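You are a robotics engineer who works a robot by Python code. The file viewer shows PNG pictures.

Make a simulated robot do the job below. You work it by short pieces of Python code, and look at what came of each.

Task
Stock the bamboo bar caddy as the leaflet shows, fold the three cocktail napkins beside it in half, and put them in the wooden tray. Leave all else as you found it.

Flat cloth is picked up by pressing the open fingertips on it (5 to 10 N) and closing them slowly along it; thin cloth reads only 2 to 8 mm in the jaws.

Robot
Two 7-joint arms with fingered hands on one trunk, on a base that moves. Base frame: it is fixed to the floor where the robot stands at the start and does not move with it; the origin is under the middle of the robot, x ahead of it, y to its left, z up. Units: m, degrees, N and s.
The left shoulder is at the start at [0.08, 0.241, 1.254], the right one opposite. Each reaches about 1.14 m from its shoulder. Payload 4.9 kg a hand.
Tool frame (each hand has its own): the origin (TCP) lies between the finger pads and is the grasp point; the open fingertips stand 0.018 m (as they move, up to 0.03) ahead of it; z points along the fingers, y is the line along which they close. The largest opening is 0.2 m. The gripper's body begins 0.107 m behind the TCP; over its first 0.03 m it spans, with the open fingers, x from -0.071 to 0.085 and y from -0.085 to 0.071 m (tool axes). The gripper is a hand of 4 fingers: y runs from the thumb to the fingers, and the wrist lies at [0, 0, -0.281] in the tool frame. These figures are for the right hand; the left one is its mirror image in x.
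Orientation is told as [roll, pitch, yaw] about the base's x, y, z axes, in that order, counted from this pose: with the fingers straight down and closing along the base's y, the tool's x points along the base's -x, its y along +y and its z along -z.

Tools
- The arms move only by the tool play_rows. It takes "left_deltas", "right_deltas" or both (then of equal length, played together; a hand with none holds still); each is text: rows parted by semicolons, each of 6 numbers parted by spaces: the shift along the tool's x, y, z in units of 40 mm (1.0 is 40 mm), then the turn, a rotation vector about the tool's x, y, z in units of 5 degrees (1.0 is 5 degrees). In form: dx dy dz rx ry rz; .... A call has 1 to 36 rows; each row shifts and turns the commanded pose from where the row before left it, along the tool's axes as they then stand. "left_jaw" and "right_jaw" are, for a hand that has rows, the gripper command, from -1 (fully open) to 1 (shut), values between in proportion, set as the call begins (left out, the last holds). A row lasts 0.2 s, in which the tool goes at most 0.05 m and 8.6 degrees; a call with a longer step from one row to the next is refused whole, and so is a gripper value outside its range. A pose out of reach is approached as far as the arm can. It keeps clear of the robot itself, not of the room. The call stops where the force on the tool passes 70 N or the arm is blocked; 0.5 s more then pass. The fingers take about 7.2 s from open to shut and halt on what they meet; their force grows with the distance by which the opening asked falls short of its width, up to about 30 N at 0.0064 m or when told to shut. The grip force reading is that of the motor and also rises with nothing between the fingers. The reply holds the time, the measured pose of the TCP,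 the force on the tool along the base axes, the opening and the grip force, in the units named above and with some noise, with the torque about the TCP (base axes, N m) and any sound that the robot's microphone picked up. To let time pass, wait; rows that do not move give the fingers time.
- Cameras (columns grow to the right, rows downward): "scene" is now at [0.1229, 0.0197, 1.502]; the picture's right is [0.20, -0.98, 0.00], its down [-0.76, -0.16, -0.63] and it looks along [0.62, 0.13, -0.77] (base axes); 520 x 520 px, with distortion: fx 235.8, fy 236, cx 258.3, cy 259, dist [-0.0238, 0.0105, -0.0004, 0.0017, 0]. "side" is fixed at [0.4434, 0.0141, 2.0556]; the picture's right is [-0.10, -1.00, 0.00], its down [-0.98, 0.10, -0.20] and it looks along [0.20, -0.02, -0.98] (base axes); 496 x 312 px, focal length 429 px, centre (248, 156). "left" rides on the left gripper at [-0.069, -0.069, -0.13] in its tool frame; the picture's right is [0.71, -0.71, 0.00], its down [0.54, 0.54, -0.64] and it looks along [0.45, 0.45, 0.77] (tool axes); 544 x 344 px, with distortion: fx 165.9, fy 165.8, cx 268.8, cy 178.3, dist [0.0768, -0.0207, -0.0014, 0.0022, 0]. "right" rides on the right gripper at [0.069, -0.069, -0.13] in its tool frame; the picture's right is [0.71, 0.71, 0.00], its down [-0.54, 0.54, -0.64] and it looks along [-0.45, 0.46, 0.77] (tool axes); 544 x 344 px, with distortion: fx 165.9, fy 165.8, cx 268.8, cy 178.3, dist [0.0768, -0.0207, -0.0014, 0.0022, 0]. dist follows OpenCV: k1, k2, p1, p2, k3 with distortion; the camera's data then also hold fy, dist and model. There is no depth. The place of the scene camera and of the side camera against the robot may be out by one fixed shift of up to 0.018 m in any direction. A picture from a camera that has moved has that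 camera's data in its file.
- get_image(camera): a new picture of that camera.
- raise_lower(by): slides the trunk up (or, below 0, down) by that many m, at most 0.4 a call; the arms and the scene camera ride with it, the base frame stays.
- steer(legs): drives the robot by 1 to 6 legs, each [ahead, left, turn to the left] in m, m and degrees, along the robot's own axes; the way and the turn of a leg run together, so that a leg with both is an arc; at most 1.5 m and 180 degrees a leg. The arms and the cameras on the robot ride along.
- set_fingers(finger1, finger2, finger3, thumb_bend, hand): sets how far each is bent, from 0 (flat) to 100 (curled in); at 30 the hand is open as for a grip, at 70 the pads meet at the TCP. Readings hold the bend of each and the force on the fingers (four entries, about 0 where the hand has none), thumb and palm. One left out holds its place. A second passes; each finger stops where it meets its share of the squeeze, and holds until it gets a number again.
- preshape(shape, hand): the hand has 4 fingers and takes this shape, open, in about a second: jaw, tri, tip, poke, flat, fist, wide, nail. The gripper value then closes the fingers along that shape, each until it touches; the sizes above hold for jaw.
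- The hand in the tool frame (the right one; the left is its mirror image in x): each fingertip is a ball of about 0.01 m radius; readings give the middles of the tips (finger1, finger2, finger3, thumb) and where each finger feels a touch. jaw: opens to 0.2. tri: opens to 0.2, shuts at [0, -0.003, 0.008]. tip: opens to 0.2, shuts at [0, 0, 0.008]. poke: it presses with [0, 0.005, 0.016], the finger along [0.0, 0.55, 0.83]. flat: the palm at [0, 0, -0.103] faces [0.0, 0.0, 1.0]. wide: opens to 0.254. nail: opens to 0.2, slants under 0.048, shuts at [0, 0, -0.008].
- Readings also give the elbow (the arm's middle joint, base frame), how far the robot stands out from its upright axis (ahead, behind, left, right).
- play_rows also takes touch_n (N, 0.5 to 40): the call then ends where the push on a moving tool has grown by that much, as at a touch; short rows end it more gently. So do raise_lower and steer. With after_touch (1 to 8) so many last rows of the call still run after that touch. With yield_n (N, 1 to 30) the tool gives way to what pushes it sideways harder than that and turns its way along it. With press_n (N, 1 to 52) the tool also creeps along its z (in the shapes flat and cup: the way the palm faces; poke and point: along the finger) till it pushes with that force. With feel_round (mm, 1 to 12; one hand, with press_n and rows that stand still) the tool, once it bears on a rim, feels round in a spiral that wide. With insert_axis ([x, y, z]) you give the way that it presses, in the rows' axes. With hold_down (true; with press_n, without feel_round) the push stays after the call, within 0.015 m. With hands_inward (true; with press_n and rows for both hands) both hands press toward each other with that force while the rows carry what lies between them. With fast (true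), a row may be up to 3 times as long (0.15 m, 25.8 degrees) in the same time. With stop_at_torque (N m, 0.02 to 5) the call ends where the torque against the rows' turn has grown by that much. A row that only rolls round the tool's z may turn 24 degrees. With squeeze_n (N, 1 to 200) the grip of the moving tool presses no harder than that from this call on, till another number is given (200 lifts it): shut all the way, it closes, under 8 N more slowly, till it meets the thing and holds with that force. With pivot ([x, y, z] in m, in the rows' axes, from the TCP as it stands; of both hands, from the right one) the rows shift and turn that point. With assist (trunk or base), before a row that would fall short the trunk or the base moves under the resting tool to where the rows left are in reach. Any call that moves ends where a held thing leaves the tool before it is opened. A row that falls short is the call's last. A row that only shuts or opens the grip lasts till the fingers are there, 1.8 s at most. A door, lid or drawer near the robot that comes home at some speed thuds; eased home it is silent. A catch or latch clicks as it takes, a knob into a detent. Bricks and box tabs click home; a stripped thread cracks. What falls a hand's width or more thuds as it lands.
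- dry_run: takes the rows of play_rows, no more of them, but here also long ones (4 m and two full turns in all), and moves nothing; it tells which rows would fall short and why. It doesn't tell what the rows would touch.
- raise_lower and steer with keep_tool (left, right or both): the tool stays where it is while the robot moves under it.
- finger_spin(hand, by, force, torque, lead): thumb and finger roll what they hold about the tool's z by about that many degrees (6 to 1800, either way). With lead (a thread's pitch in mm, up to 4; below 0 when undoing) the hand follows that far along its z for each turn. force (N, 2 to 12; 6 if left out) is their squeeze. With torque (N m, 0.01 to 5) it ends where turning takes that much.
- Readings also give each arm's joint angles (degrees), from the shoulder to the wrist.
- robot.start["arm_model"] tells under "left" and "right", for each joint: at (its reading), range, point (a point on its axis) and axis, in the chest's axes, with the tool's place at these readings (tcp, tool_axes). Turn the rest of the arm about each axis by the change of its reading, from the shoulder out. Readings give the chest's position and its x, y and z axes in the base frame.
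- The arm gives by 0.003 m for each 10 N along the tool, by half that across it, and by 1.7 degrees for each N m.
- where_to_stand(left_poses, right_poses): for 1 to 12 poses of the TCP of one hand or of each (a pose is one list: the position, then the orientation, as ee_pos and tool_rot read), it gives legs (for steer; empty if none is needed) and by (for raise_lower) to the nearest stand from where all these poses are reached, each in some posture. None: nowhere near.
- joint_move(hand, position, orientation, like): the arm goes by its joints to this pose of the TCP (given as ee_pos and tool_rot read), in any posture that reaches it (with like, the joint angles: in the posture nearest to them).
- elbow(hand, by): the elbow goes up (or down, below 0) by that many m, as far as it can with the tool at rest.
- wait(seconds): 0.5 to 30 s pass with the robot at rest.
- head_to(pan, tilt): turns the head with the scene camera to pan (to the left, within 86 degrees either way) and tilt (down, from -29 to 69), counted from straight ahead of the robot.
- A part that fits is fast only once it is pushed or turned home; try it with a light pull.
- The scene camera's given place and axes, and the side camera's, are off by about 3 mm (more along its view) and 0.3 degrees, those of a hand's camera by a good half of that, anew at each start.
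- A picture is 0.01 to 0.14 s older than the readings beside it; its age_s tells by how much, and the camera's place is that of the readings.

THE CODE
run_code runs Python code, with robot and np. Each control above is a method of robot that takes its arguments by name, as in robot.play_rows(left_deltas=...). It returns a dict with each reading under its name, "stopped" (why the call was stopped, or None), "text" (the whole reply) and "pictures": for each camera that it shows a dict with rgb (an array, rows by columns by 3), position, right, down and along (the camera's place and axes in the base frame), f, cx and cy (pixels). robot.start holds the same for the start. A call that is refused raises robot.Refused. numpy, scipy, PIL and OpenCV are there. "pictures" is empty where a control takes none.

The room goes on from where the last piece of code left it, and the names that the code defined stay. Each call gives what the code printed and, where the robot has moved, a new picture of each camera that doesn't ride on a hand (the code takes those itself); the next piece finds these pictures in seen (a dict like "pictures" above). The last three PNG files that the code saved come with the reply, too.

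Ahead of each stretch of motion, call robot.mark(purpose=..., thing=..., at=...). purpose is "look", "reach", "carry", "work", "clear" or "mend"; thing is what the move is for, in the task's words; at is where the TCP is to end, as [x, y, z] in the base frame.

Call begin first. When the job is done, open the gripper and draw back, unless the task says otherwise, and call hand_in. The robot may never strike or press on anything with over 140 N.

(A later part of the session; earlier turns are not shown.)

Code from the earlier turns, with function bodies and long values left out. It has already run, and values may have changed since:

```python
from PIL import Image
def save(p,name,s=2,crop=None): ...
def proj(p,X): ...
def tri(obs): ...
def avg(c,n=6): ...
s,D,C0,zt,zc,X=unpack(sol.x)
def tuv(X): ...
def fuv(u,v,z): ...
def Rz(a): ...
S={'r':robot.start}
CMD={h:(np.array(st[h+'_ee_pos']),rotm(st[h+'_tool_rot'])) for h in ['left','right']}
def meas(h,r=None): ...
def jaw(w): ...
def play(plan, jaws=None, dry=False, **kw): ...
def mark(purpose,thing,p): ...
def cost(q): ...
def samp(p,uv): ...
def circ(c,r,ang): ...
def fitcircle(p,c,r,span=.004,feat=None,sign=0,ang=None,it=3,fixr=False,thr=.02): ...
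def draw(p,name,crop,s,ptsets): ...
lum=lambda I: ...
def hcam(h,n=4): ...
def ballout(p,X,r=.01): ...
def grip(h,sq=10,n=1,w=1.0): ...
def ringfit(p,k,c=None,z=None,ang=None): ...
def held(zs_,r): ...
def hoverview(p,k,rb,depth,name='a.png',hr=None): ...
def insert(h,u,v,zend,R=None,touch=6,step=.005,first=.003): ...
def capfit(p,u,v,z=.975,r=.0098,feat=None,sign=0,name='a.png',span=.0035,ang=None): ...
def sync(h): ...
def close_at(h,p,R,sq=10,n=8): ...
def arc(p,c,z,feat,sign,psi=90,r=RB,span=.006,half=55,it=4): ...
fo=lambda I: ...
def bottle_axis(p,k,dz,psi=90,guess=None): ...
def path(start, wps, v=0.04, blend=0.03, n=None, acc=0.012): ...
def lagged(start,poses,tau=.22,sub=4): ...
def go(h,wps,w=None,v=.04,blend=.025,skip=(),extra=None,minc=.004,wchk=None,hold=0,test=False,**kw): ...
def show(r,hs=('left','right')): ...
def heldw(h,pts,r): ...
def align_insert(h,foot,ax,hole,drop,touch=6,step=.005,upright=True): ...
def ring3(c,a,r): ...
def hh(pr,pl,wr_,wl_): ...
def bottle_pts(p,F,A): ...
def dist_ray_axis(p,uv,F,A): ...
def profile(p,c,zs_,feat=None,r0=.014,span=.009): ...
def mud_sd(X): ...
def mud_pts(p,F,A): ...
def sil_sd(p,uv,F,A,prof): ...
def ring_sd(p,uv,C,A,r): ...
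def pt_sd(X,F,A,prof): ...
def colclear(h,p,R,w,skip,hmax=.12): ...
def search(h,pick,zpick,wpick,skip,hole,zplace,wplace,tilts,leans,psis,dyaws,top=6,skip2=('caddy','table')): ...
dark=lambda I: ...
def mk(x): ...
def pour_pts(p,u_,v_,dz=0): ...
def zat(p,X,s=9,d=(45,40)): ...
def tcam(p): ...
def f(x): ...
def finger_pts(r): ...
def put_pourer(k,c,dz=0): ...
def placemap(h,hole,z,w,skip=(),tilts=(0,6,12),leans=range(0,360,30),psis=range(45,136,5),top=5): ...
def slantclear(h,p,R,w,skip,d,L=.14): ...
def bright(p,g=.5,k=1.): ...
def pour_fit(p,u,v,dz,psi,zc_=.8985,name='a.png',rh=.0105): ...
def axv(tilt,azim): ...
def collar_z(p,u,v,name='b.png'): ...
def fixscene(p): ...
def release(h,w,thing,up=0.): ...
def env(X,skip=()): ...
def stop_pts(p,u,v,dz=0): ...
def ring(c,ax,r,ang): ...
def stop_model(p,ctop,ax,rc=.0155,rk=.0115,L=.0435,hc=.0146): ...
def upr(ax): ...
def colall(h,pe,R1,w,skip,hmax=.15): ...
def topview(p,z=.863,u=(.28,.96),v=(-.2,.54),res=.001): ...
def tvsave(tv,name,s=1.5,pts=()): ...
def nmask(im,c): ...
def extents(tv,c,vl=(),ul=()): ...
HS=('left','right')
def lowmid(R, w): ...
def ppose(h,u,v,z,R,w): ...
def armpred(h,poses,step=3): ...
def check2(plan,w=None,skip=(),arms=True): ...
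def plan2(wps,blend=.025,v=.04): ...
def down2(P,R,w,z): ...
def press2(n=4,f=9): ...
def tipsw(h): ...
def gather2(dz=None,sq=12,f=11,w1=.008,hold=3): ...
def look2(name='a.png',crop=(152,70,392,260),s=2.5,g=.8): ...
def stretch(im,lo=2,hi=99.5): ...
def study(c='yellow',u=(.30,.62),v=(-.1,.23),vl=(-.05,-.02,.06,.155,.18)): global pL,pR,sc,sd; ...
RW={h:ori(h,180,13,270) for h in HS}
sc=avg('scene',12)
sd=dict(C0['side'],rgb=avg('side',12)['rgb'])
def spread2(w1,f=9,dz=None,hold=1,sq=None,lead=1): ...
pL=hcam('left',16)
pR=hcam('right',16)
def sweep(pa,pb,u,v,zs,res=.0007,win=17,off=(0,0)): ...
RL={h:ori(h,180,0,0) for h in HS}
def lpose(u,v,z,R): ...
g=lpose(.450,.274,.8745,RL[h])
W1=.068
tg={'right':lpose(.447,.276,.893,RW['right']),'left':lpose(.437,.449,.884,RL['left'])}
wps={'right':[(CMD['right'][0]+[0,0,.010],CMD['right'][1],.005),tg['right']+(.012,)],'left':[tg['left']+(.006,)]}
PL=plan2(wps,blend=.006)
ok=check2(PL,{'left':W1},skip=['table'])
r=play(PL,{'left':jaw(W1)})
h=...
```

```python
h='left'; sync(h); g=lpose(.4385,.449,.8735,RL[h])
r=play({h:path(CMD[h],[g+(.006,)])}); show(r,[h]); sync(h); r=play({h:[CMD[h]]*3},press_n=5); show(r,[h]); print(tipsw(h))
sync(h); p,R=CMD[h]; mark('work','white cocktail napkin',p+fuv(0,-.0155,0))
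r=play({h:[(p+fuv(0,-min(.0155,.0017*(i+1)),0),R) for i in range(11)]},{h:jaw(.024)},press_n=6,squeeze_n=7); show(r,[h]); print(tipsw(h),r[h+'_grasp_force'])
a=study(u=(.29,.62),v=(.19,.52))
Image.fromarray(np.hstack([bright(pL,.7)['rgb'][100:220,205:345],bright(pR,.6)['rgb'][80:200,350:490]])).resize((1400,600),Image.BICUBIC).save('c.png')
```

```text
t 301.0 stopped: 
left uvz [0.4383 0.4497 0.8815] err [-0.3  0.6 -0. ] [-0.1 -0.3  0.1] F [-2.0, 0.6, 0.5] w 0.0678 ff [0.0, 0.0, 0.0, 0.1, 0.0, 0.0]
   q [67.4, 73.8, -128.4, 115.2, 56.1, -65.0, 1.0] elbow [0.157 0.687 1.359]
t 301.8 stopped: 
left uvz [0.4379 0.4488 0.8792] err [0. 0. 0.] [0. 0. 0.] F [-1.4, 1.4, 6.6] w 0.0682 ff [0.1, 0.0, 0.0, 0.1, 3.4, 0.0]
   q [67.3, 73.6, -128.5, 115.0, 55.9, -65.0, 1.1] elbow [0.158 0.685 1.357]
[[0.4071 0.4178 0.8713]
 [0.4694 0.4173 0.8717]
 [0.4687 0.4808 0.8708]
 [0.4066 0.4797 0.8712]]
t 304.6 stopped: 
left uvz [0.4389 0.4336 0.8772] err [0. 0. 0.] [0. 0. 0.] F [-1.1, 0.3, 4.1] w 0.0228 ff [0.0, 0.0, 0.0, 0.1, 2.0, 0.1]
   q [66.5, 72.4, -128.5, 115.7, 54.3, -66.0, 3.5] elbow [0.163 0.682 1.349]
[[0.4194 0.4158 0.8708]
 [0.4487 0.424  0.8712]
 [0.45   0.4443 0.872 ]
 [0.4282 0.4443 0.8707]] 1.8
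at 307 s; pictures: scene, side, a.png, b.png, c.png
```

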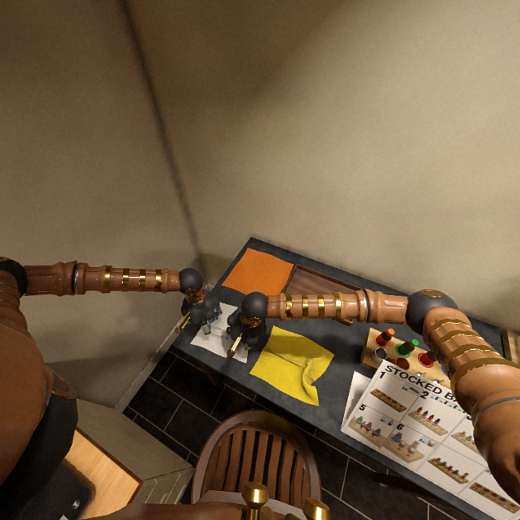

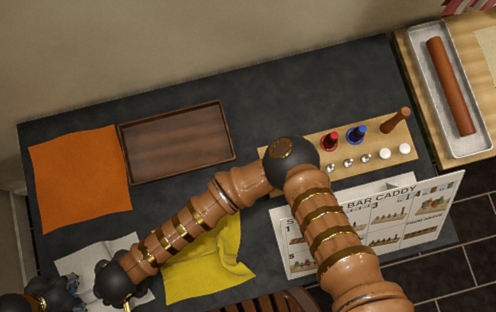

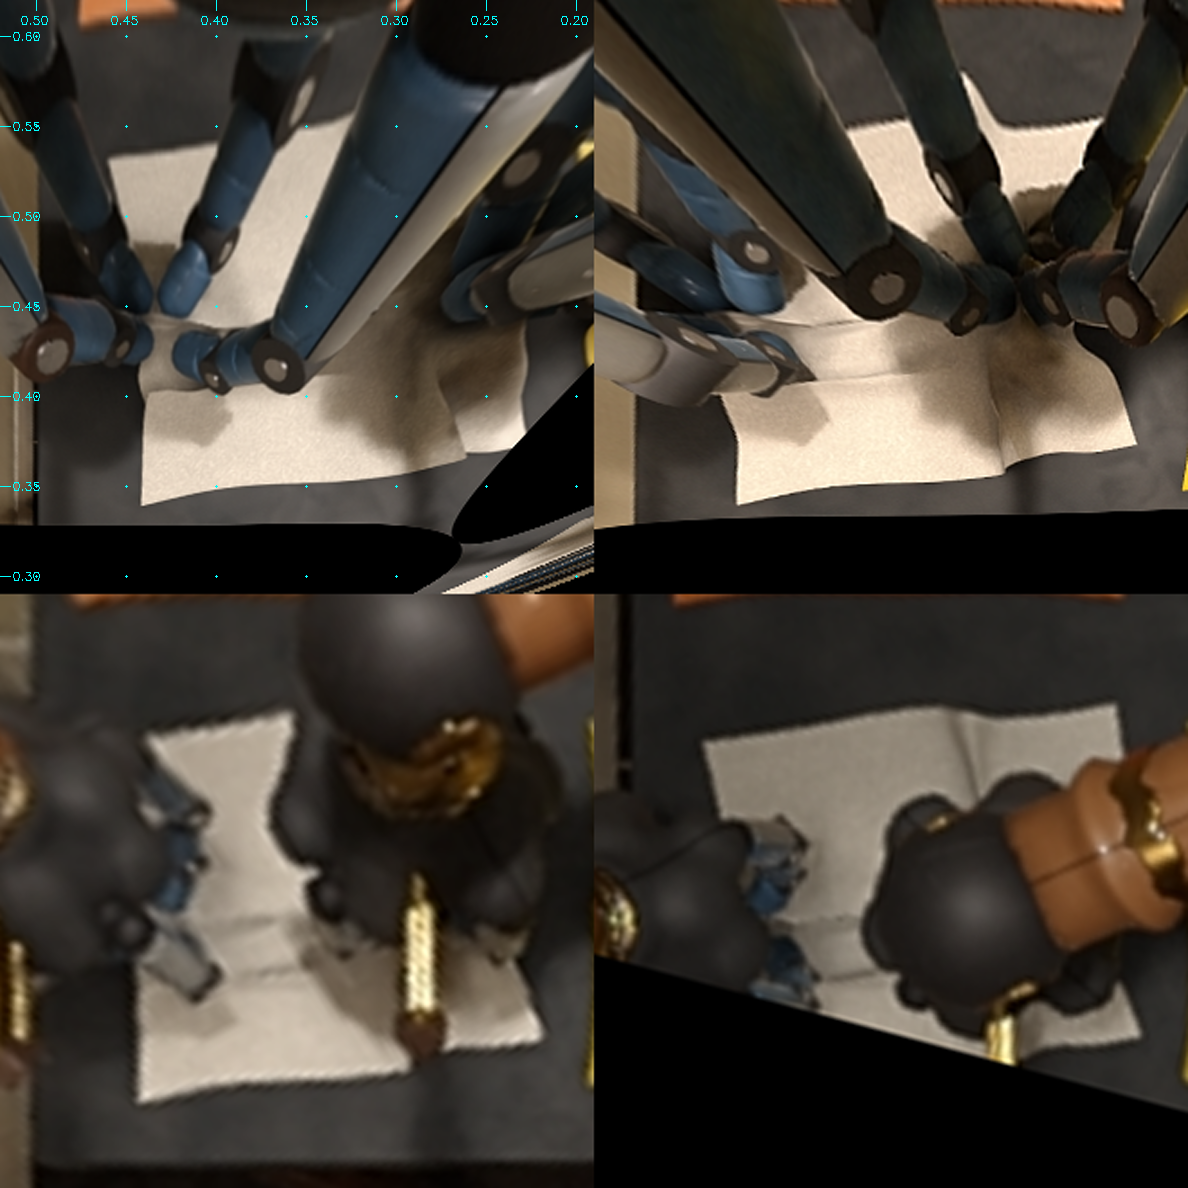

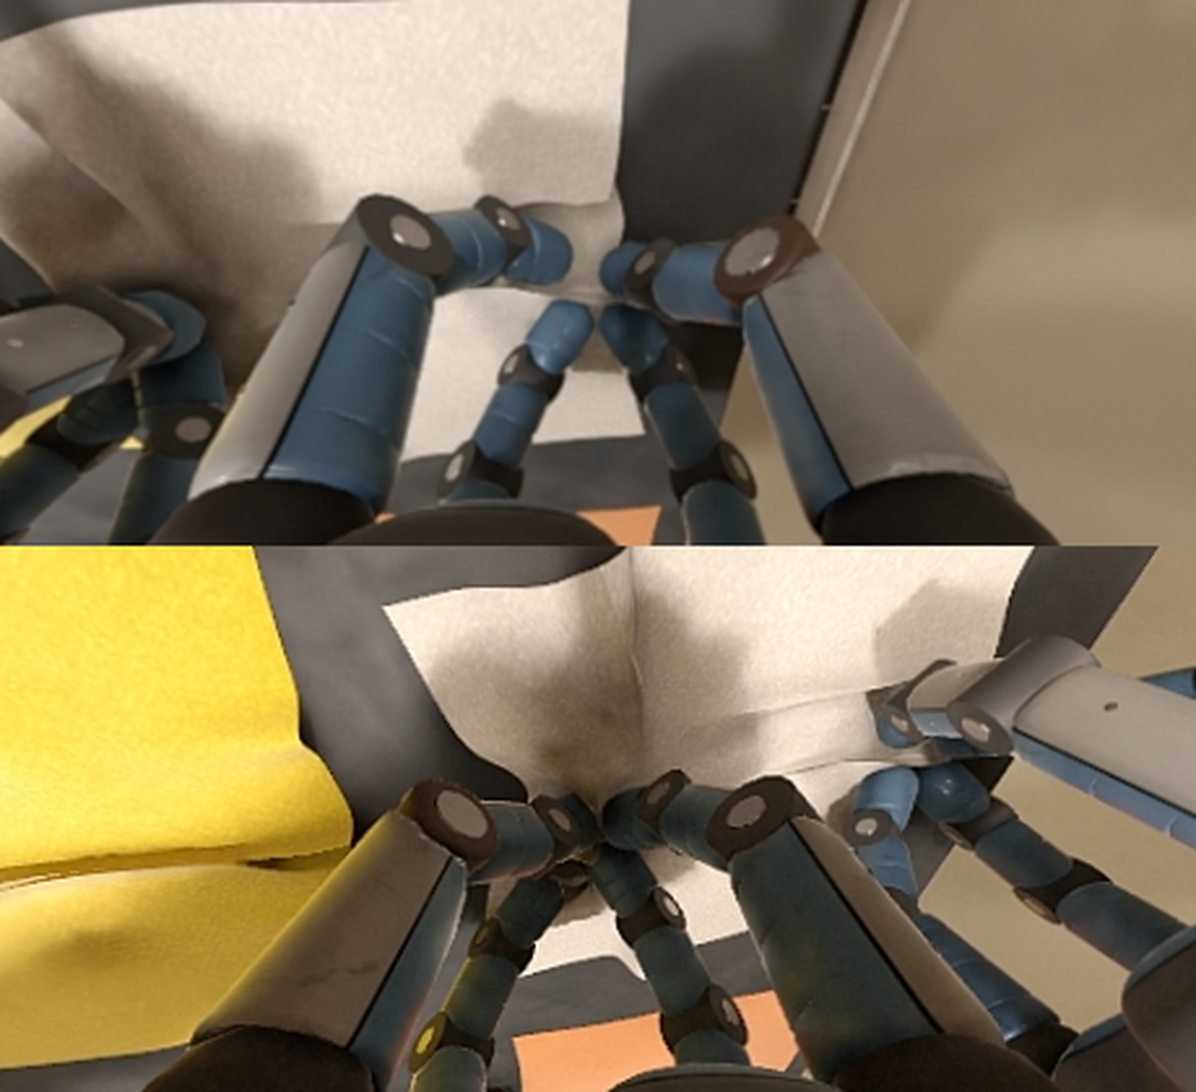

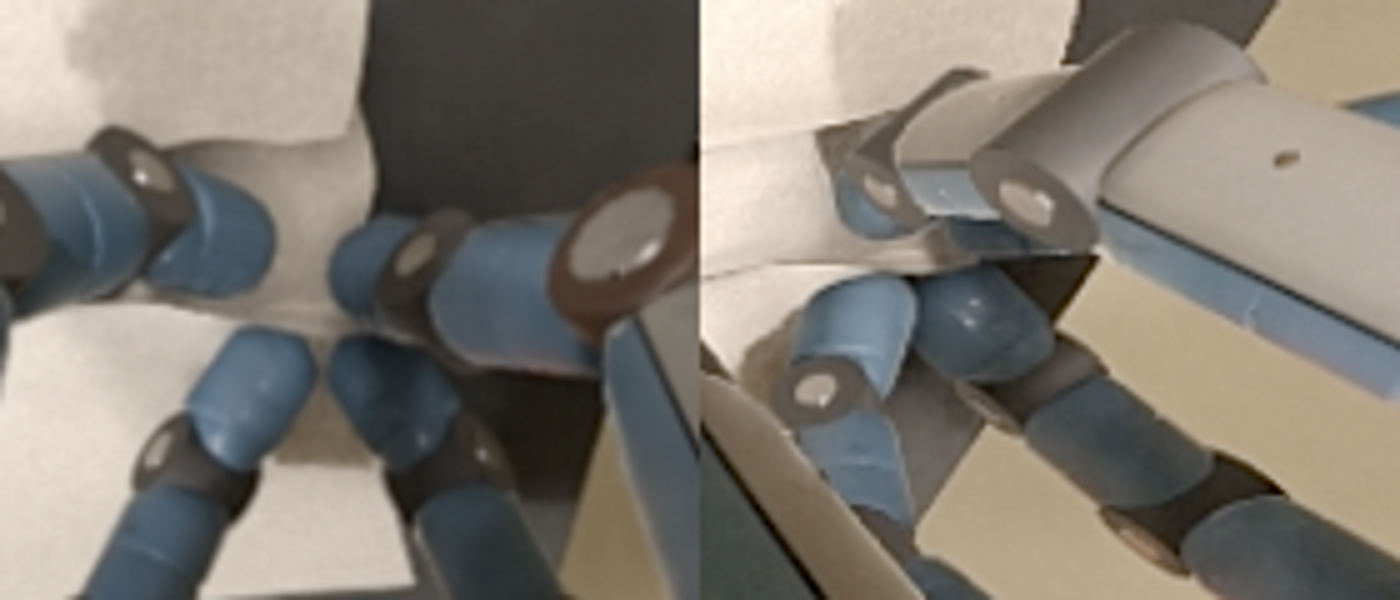

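```python
h='left'; sync(h)
r=play({h:[CMD[h]]*4},{h:1.},press_n=5,squeeze_n=7); show(r,[h]); print(tipsw(h),r[h+'_grasp_force'])
pA=hcam('left',4); pB=hcam('right',4)
sync(h); p,R=CMD[h]; mark('work','white cocktail napkin',p+[0,0,.025])
r=play({h:[(p+[0,0,d],R) for d in (.003,.008,.014,.020,.024,.025)]}); show(r,[h]); print(tipsw(h),r[h+'_grasp_force'])
a=study(u=(.29,.62),v=(.19,.52))
Image.fromarray(np.vstack([np.hstack([bright(x,.7)['rgb'][100:220,205:345],bright(y,.6)['rgb'][80:200,350:490]]) for x,y in ((pA,pB),(pL,pR))])).resize((1260,1080),Image.BICUBIC).save('c.png')
```

```text
t 308.5 stopped: 
left uvz [0.4379 0.4341 0.8769] err [0. 0. 0.] [0. 0. 0.] F [-1.9, 1.4, 6.0] w 0.0204 ff [0.0, 0.1, 0.1, 0.1, 4.7, 0.0]
   q [66.5, 72.4, -128.5, 115.6, 54.3, -66.0, 3.5] elbow [0.162 0.682 1.349]
[[0.4242 0.4195 0.8729]
 [0.4441 0.4266 0.873 ]
 [0.4477 0.442  0.8715]
 [0.4278 0.4432 0.8706]] 6.8
t 310.6 stopped: 
left uvz [0.438  0.4334 0.9001] err [ 0.3 -0.7 -1.8] [-0.2 -0.   0. ] F [-1.8, -0.4, -0.6] w 0.0164 ff [0.0, 0.1, 0.0, 0.1, 0.1, 0.0]
   q [67.1, 74.0, -127.1, 118.3, 55.7, -67.4, 3.9] elbow [0.159 0.687 1.362]
[[0.425  0.4208 0.8964]
 [0.443  0.4275 0.8963]
 [0.4483 0.4406 0.8948]
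 [0.4286 0.4431 0.8939]] 6.9
at 311 s; pictures: scene, side, a.png, b.png, c.png
```

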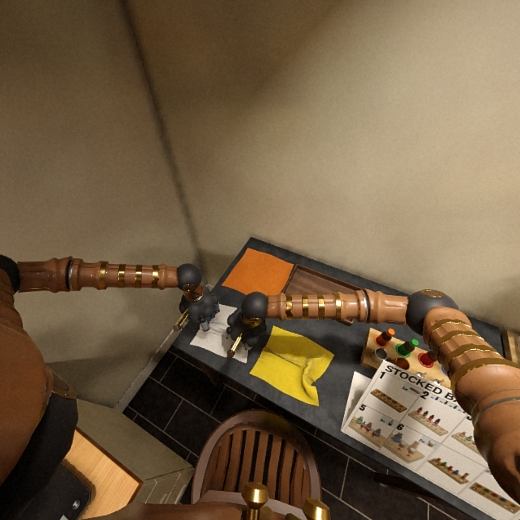

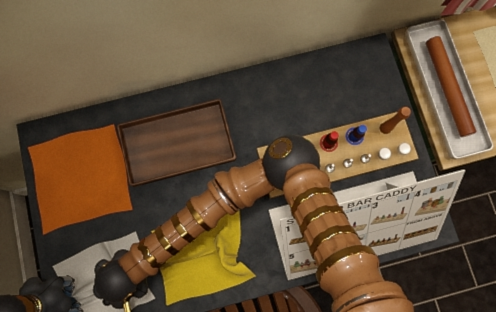

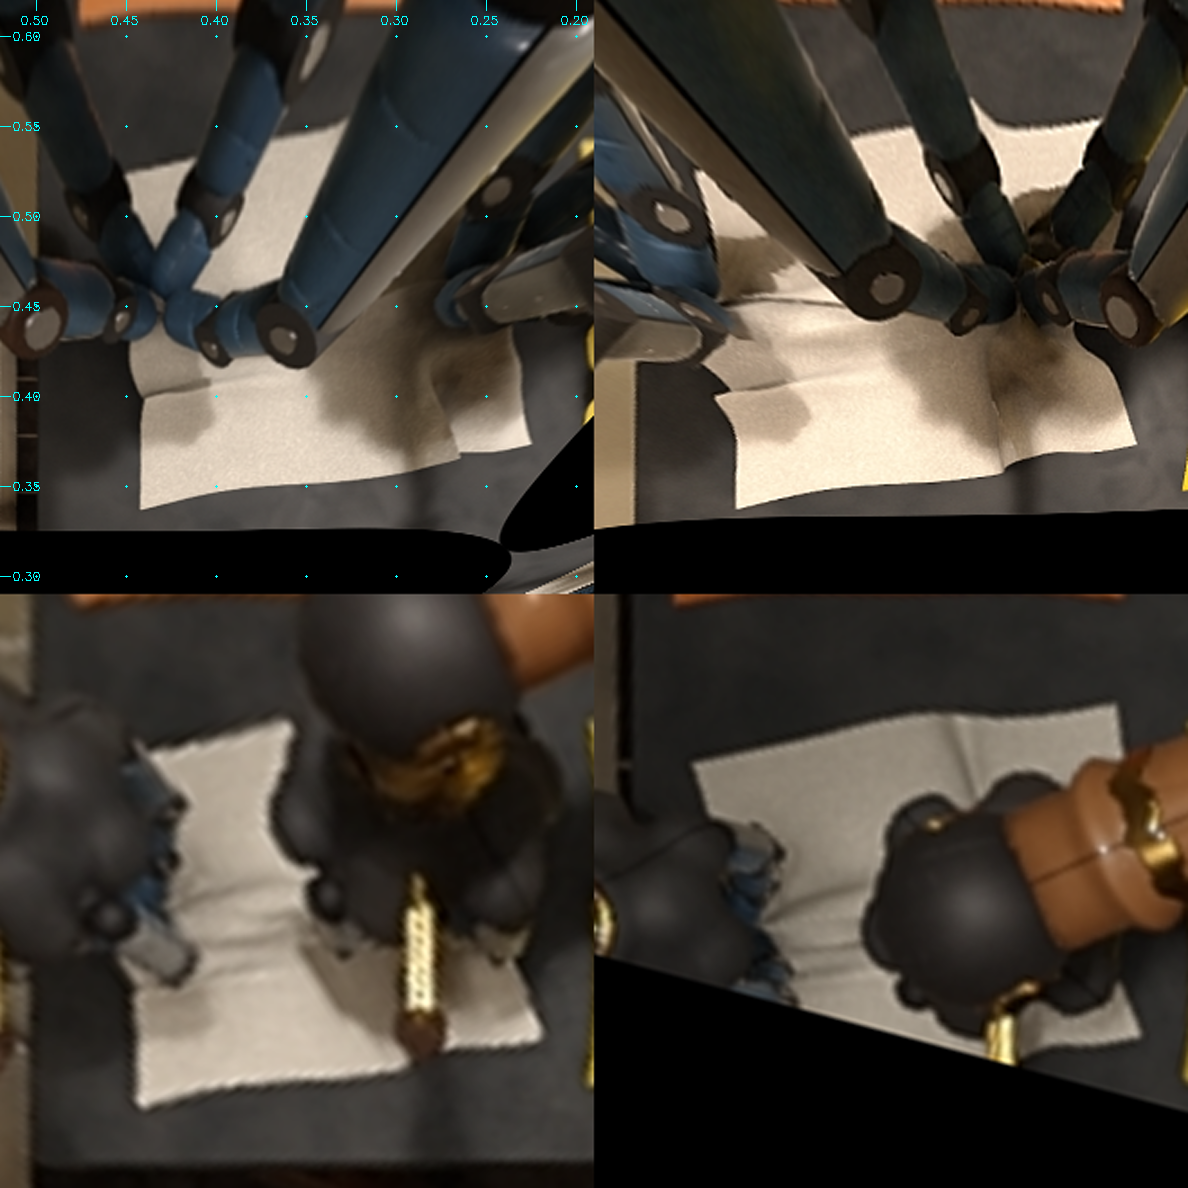

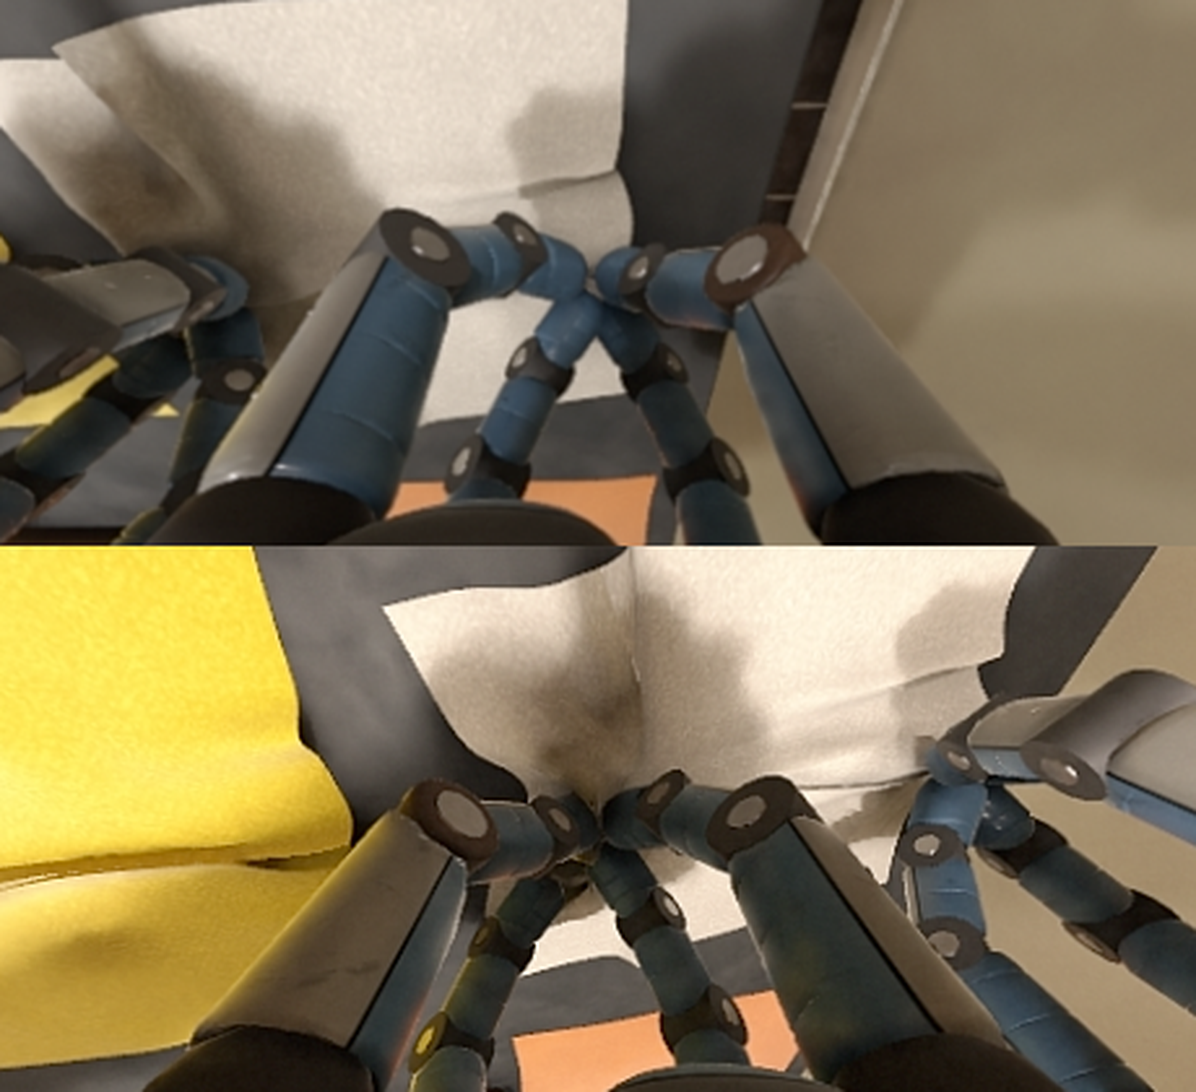

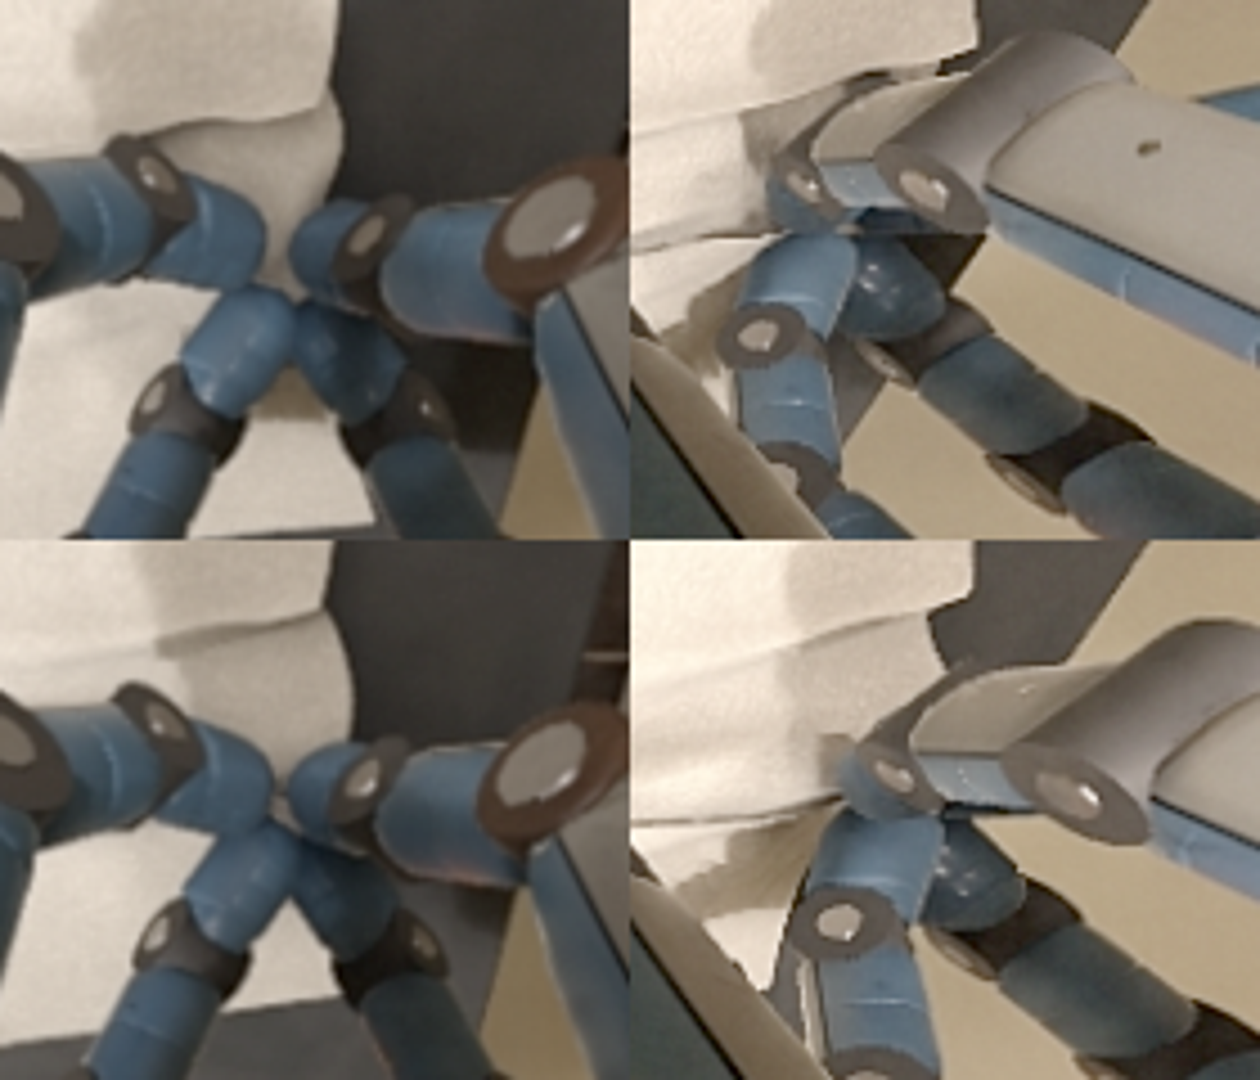

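```python
for h in HS: sync(h)
def tipc(h): p,R=CMD[h]; return p+R[:,2]*.008
def both(offs,blend=.025):
    return plan2({h:[(meas(h)[0]+fuv(*(o[h] if isinstance(o,dict) else o)[:3]),meas(h)[1],(o[h] if isinstance(o,dict) else o)[3]) for o in offs] for h in HS},blend=blend)
PL=both([(-.012,0,.04,.012),{'right':(-.045,0,.088,.014),'left':(-.037,0,.085,.014)}]); ok=check2(PL,skip=['table']); assert ok[0]>.008 and ok[1]
mark('work','white cocktail napkin',PL['right'][-1][0])
r=play(PL); show(r)
for h in HS: print(tipsw(h),r[h+'_grasp_force'])
def views(name='a.png'):
    global pL,pR,sc,sd
    pL=hcam('left',4); pR=hcam('right',4); sc=avg('scene',6); sd=dict(C0['side'],rgb=avg('side',4)['rgb']); sc['position']=np.array(sc['position'])+fuv(.004,-.004,0)
    Image.fromarray(np.vstack([pL['rgb'],pR['rgb']])).resize((1088,1376),Image.LANCZOS).save(name)
views(); save(sc,'b.png',7,(160,270,300,400))
```

```text
left 8 rows [('tray', 258), ('lwall', 425), ('wall', 449), ('card', 498)] (array([  72.,   81., -123.,  130.,   60.,  -71.,    6.]), array([0.127, 0.709, 1.415]), [('lwall', 136), ('tray', 253), ('wall', 452)])
right 8 rows [('tray', 177), ('card', 294), ('easel', 341), ('caddy', 354)] (array([  16.,   61., -107.,  118.,   50.,  -79.,   76.]), array([ 0.581, -0.161,  1.282]), [('card', 66), ('tray', 176), ('orange_c', 200)])
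hand-hand 46
every row is in reach
t 312.6 stopped: 
left uvz [0.4008 0.4341 0.9854] err [-0.4  0.7  0.3] [-0.  0. -0.] F [0.9, 1.4, -0.2] w 0.016 ff [0.0, 0.1, 0.1, 0.0, 0.0, 0.0]
   q [72.3, 80.9, -123.3, 130.7, 59.8, -71.8, 6.4] elbow [0.124 0.708 1.415]
right uvz [0.4031 0.2743 0.9866] err [ 0.4 -0.2 -0.1] [ 0.  0. -0.] F [-0.6, -0.5, 0.1] w 0.0184 ff [0.0, 0.0, 0.0, 0.0, 0.1, 0.1]
   q [16.6, 60.9, -106.6, 118.3, 49.7, -79.7, 76.4] elbow [ 0.581 -0.163  1.28 ]
[[0.3877 0.4216 0.9817]
 [0.4058 0.4282 0.9816]
 [0.411  0.4409 0.9795]
 [0.3913 0.4439 0.9792]] 7.0
[[0.393  0.2871 0.9828]
 [0.4099 0.2821 0.982 ]
 [0.4267 0.2526 0.9777]
 [0.395  0.2679 0.9779]] 6.8
at 314 s; pictures: scene, side, a.png, b.png
```

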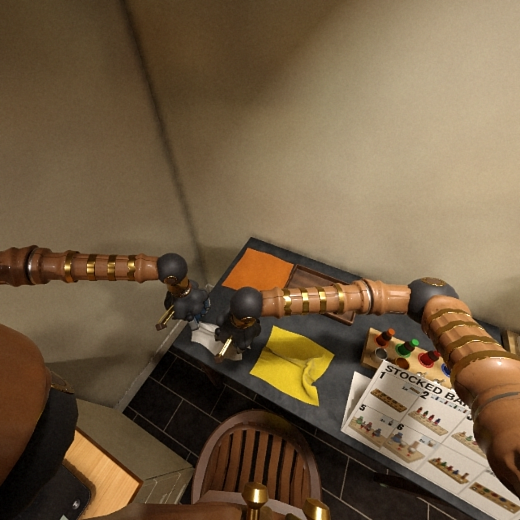

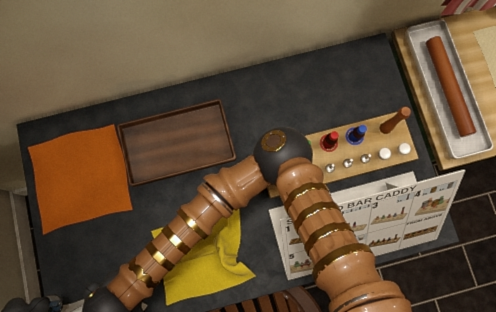

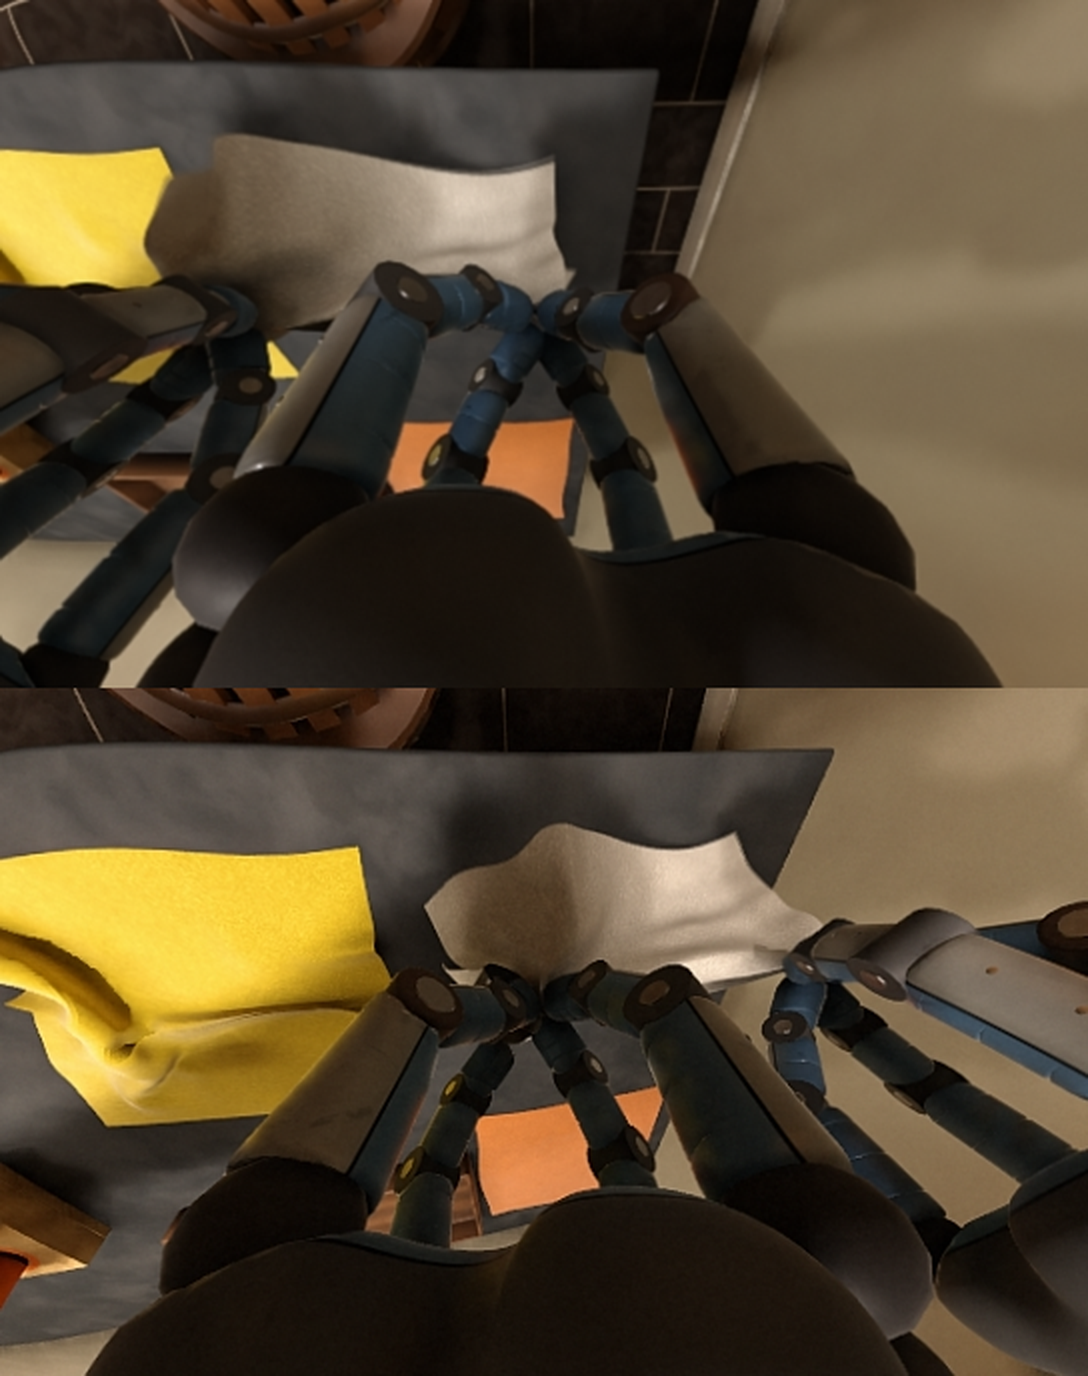

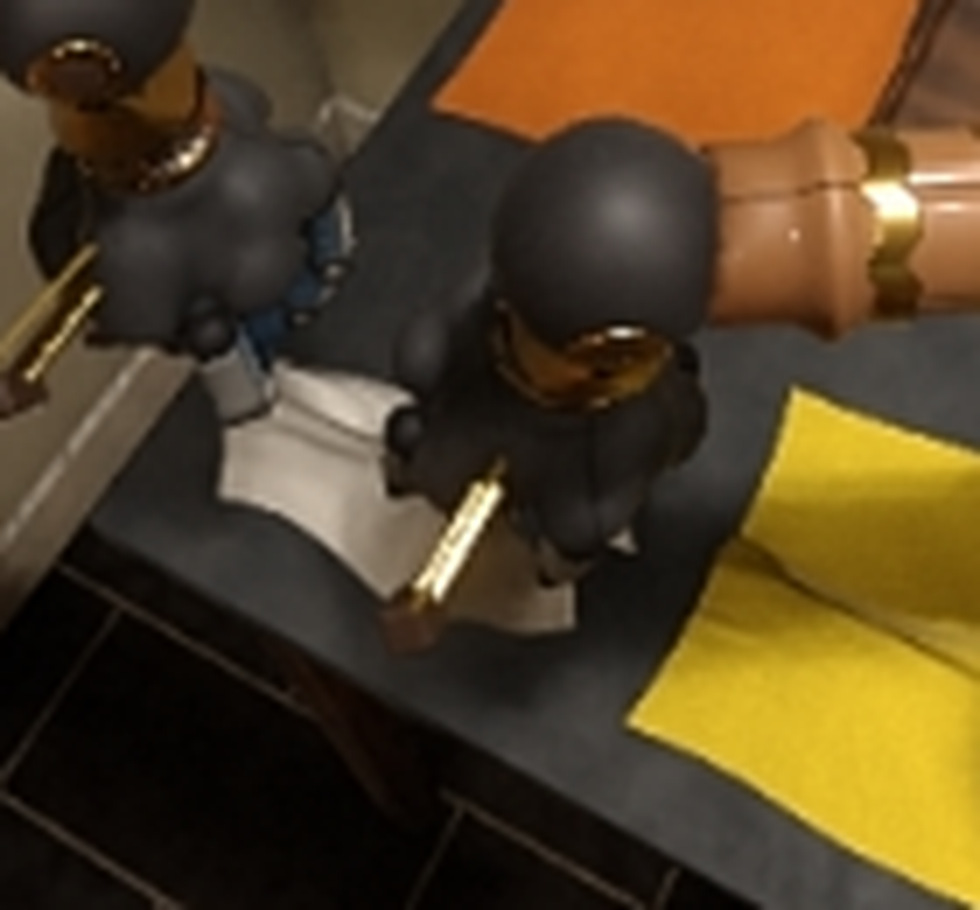

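```python
for nm,a_,b_,c_ in [('NL',(554,157),(735,145),(220,497)),('flare',(222,137),(563,137),None),('NR',(172,178),(427,219),(575,625))]:
    ob=[(pL,np.array(a_)/2-.25),(pR,np.array(b_)/2-.25)]
    X,e=tri(ob); print(nm,tuv(X),e, (proj(sc,X)-[160,270])*7)
X,e=tri([(pR,np.array((443,279))/2-.25),(sc,np.array((635,553))/7+[160,270]-.43)]); print('FR',tuv(X),e)
save(bright(pR,.6),'a.png',5,(190,50,440,190)); save(bright(pL,.6),'b.png',5,(60,50,310,190))
```

```text
NL [0.3476 0.444  0.8672] [array([-0. ,  1.4]), array([ 0.3, -1.3])] [216.2677 494.137 ]
flare [0.3296 0.2973 0.9376] [array([-0.3, -0.6]), array([-0. ,  0.6])] [408.0729 611.35  ]
NR [0.3631 0.2287 0.9024] [array([2.4, 7.6]), array([-0.9, -7.4])] [570.7813 636.1276]
FR [0.4234 0.2274 0.8718] [array([-0.2, -0.2]), array([-0. , -0.1])]
at 314 s; pictures: a.png, b.png
```

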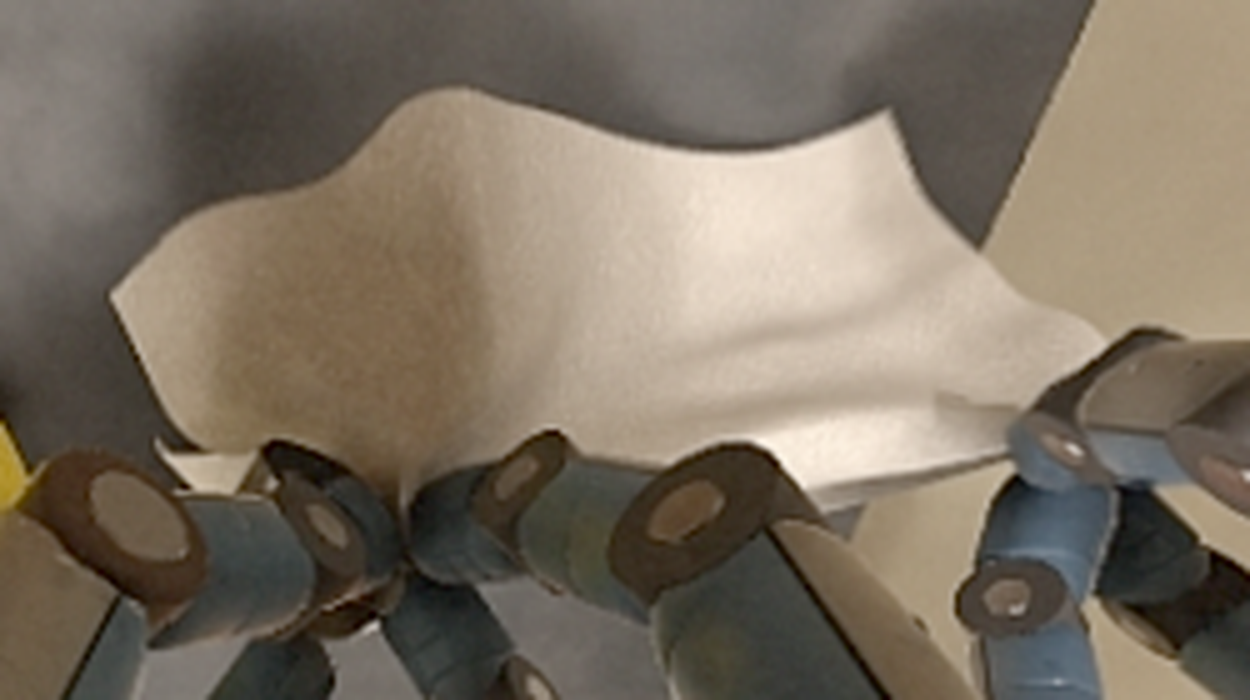

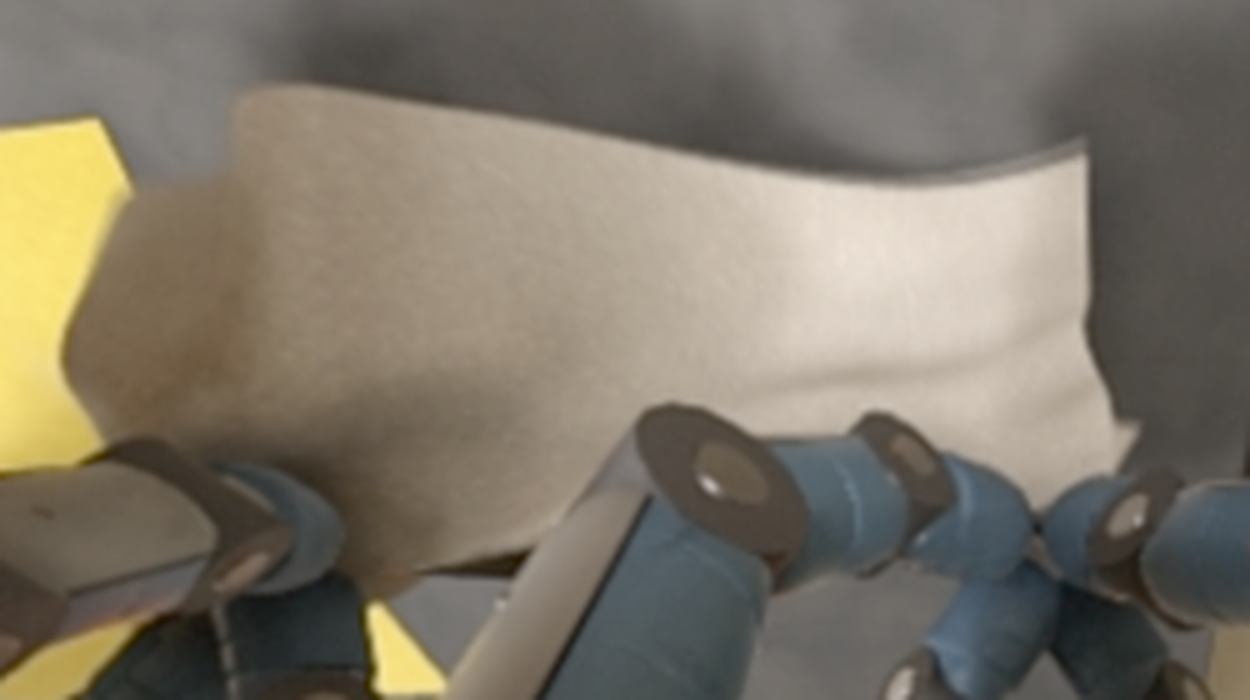

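```python
PL=both([(.058,0,-.014,.016),(.118,0,-.054,.018),(.156,0,-.092,.012)]); ok=check2(PL,skip=['table']); assert ok[0]>.008 and ok[1]
mark('work','white cocktail napkin',PL['right'][-1][0])
r=play(PL); show(r)
for h in HS: print(tipsw(h),r[h+'_grasp_force'])
a=study(u=(.36,.69),v=(.19,.52))
```

```text
left 13 rows [('tray', 189), ('wall', 330), ('lwall', 425), ('card', 498)] (array([  54.,   72., -119.,  101.,   65.,  -67.,   -3.]), array([0.249, 0.653, 1.35 ]), [('lwall', 138), ('tray', 180), ('wall', 330)])
right 13 rows [('tray', 70), ('card', 299), ('wall', 327), ('caddy', 339)] (array([  20.,   61., -107.,   95.,   56.,  -65.,   54.]), array([ 0.58 , -0.187,  1.278]), [('tray', 63), ('card', 88), ('orange_c', 213)])
hand-hand 47
every row is in reach
t 317.1 stopped: 
left uvz [0.5568 0.433  0.8934] err [ 0.3 -1.1 -0. ] [ 0.1 -0.1 -0. ] F [-1.0, 0.4, 1.1] w 0.016 ff [0.1, 0.1, 0.1, 0.0, 0.0, 0.1]
   q [54.7, 72.1, -118.8, 102.1, 64.3, -67.1, -2.5] elbow [0.248 0.654 1.352]
right uvz [0.5579 0.274  0.8942] err [-1.  -0.5 -0.4] [0.1 0.1 0. ] F [-1.7, -0.2, 1.3] w 0.0184 ff [0.0, 0.0, 0.0, 0.1, 0.1, 0.1]
   q [20.7, 60.5, -107.6, 96.4, 55.4, -65.4, 54.5] elbow [ 0.58  -0.191  1.277]
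[[0.5438 0.4204 0.8897]
 [0.5618 0.427  0.8896]
 [0.5671 0.4397 0.8875]
 [0.5474 0.4427 0.8873]] 6.7
[[0.5479 0.2867 0.8904]
 [0.5648 0.2818 0.8896]
 [0.5816 0.2523 0.8852]
 [0.5498 0.2676 0.8856]] 6.6
at 317 s; pictures: scene, side, a.png, b.png
```

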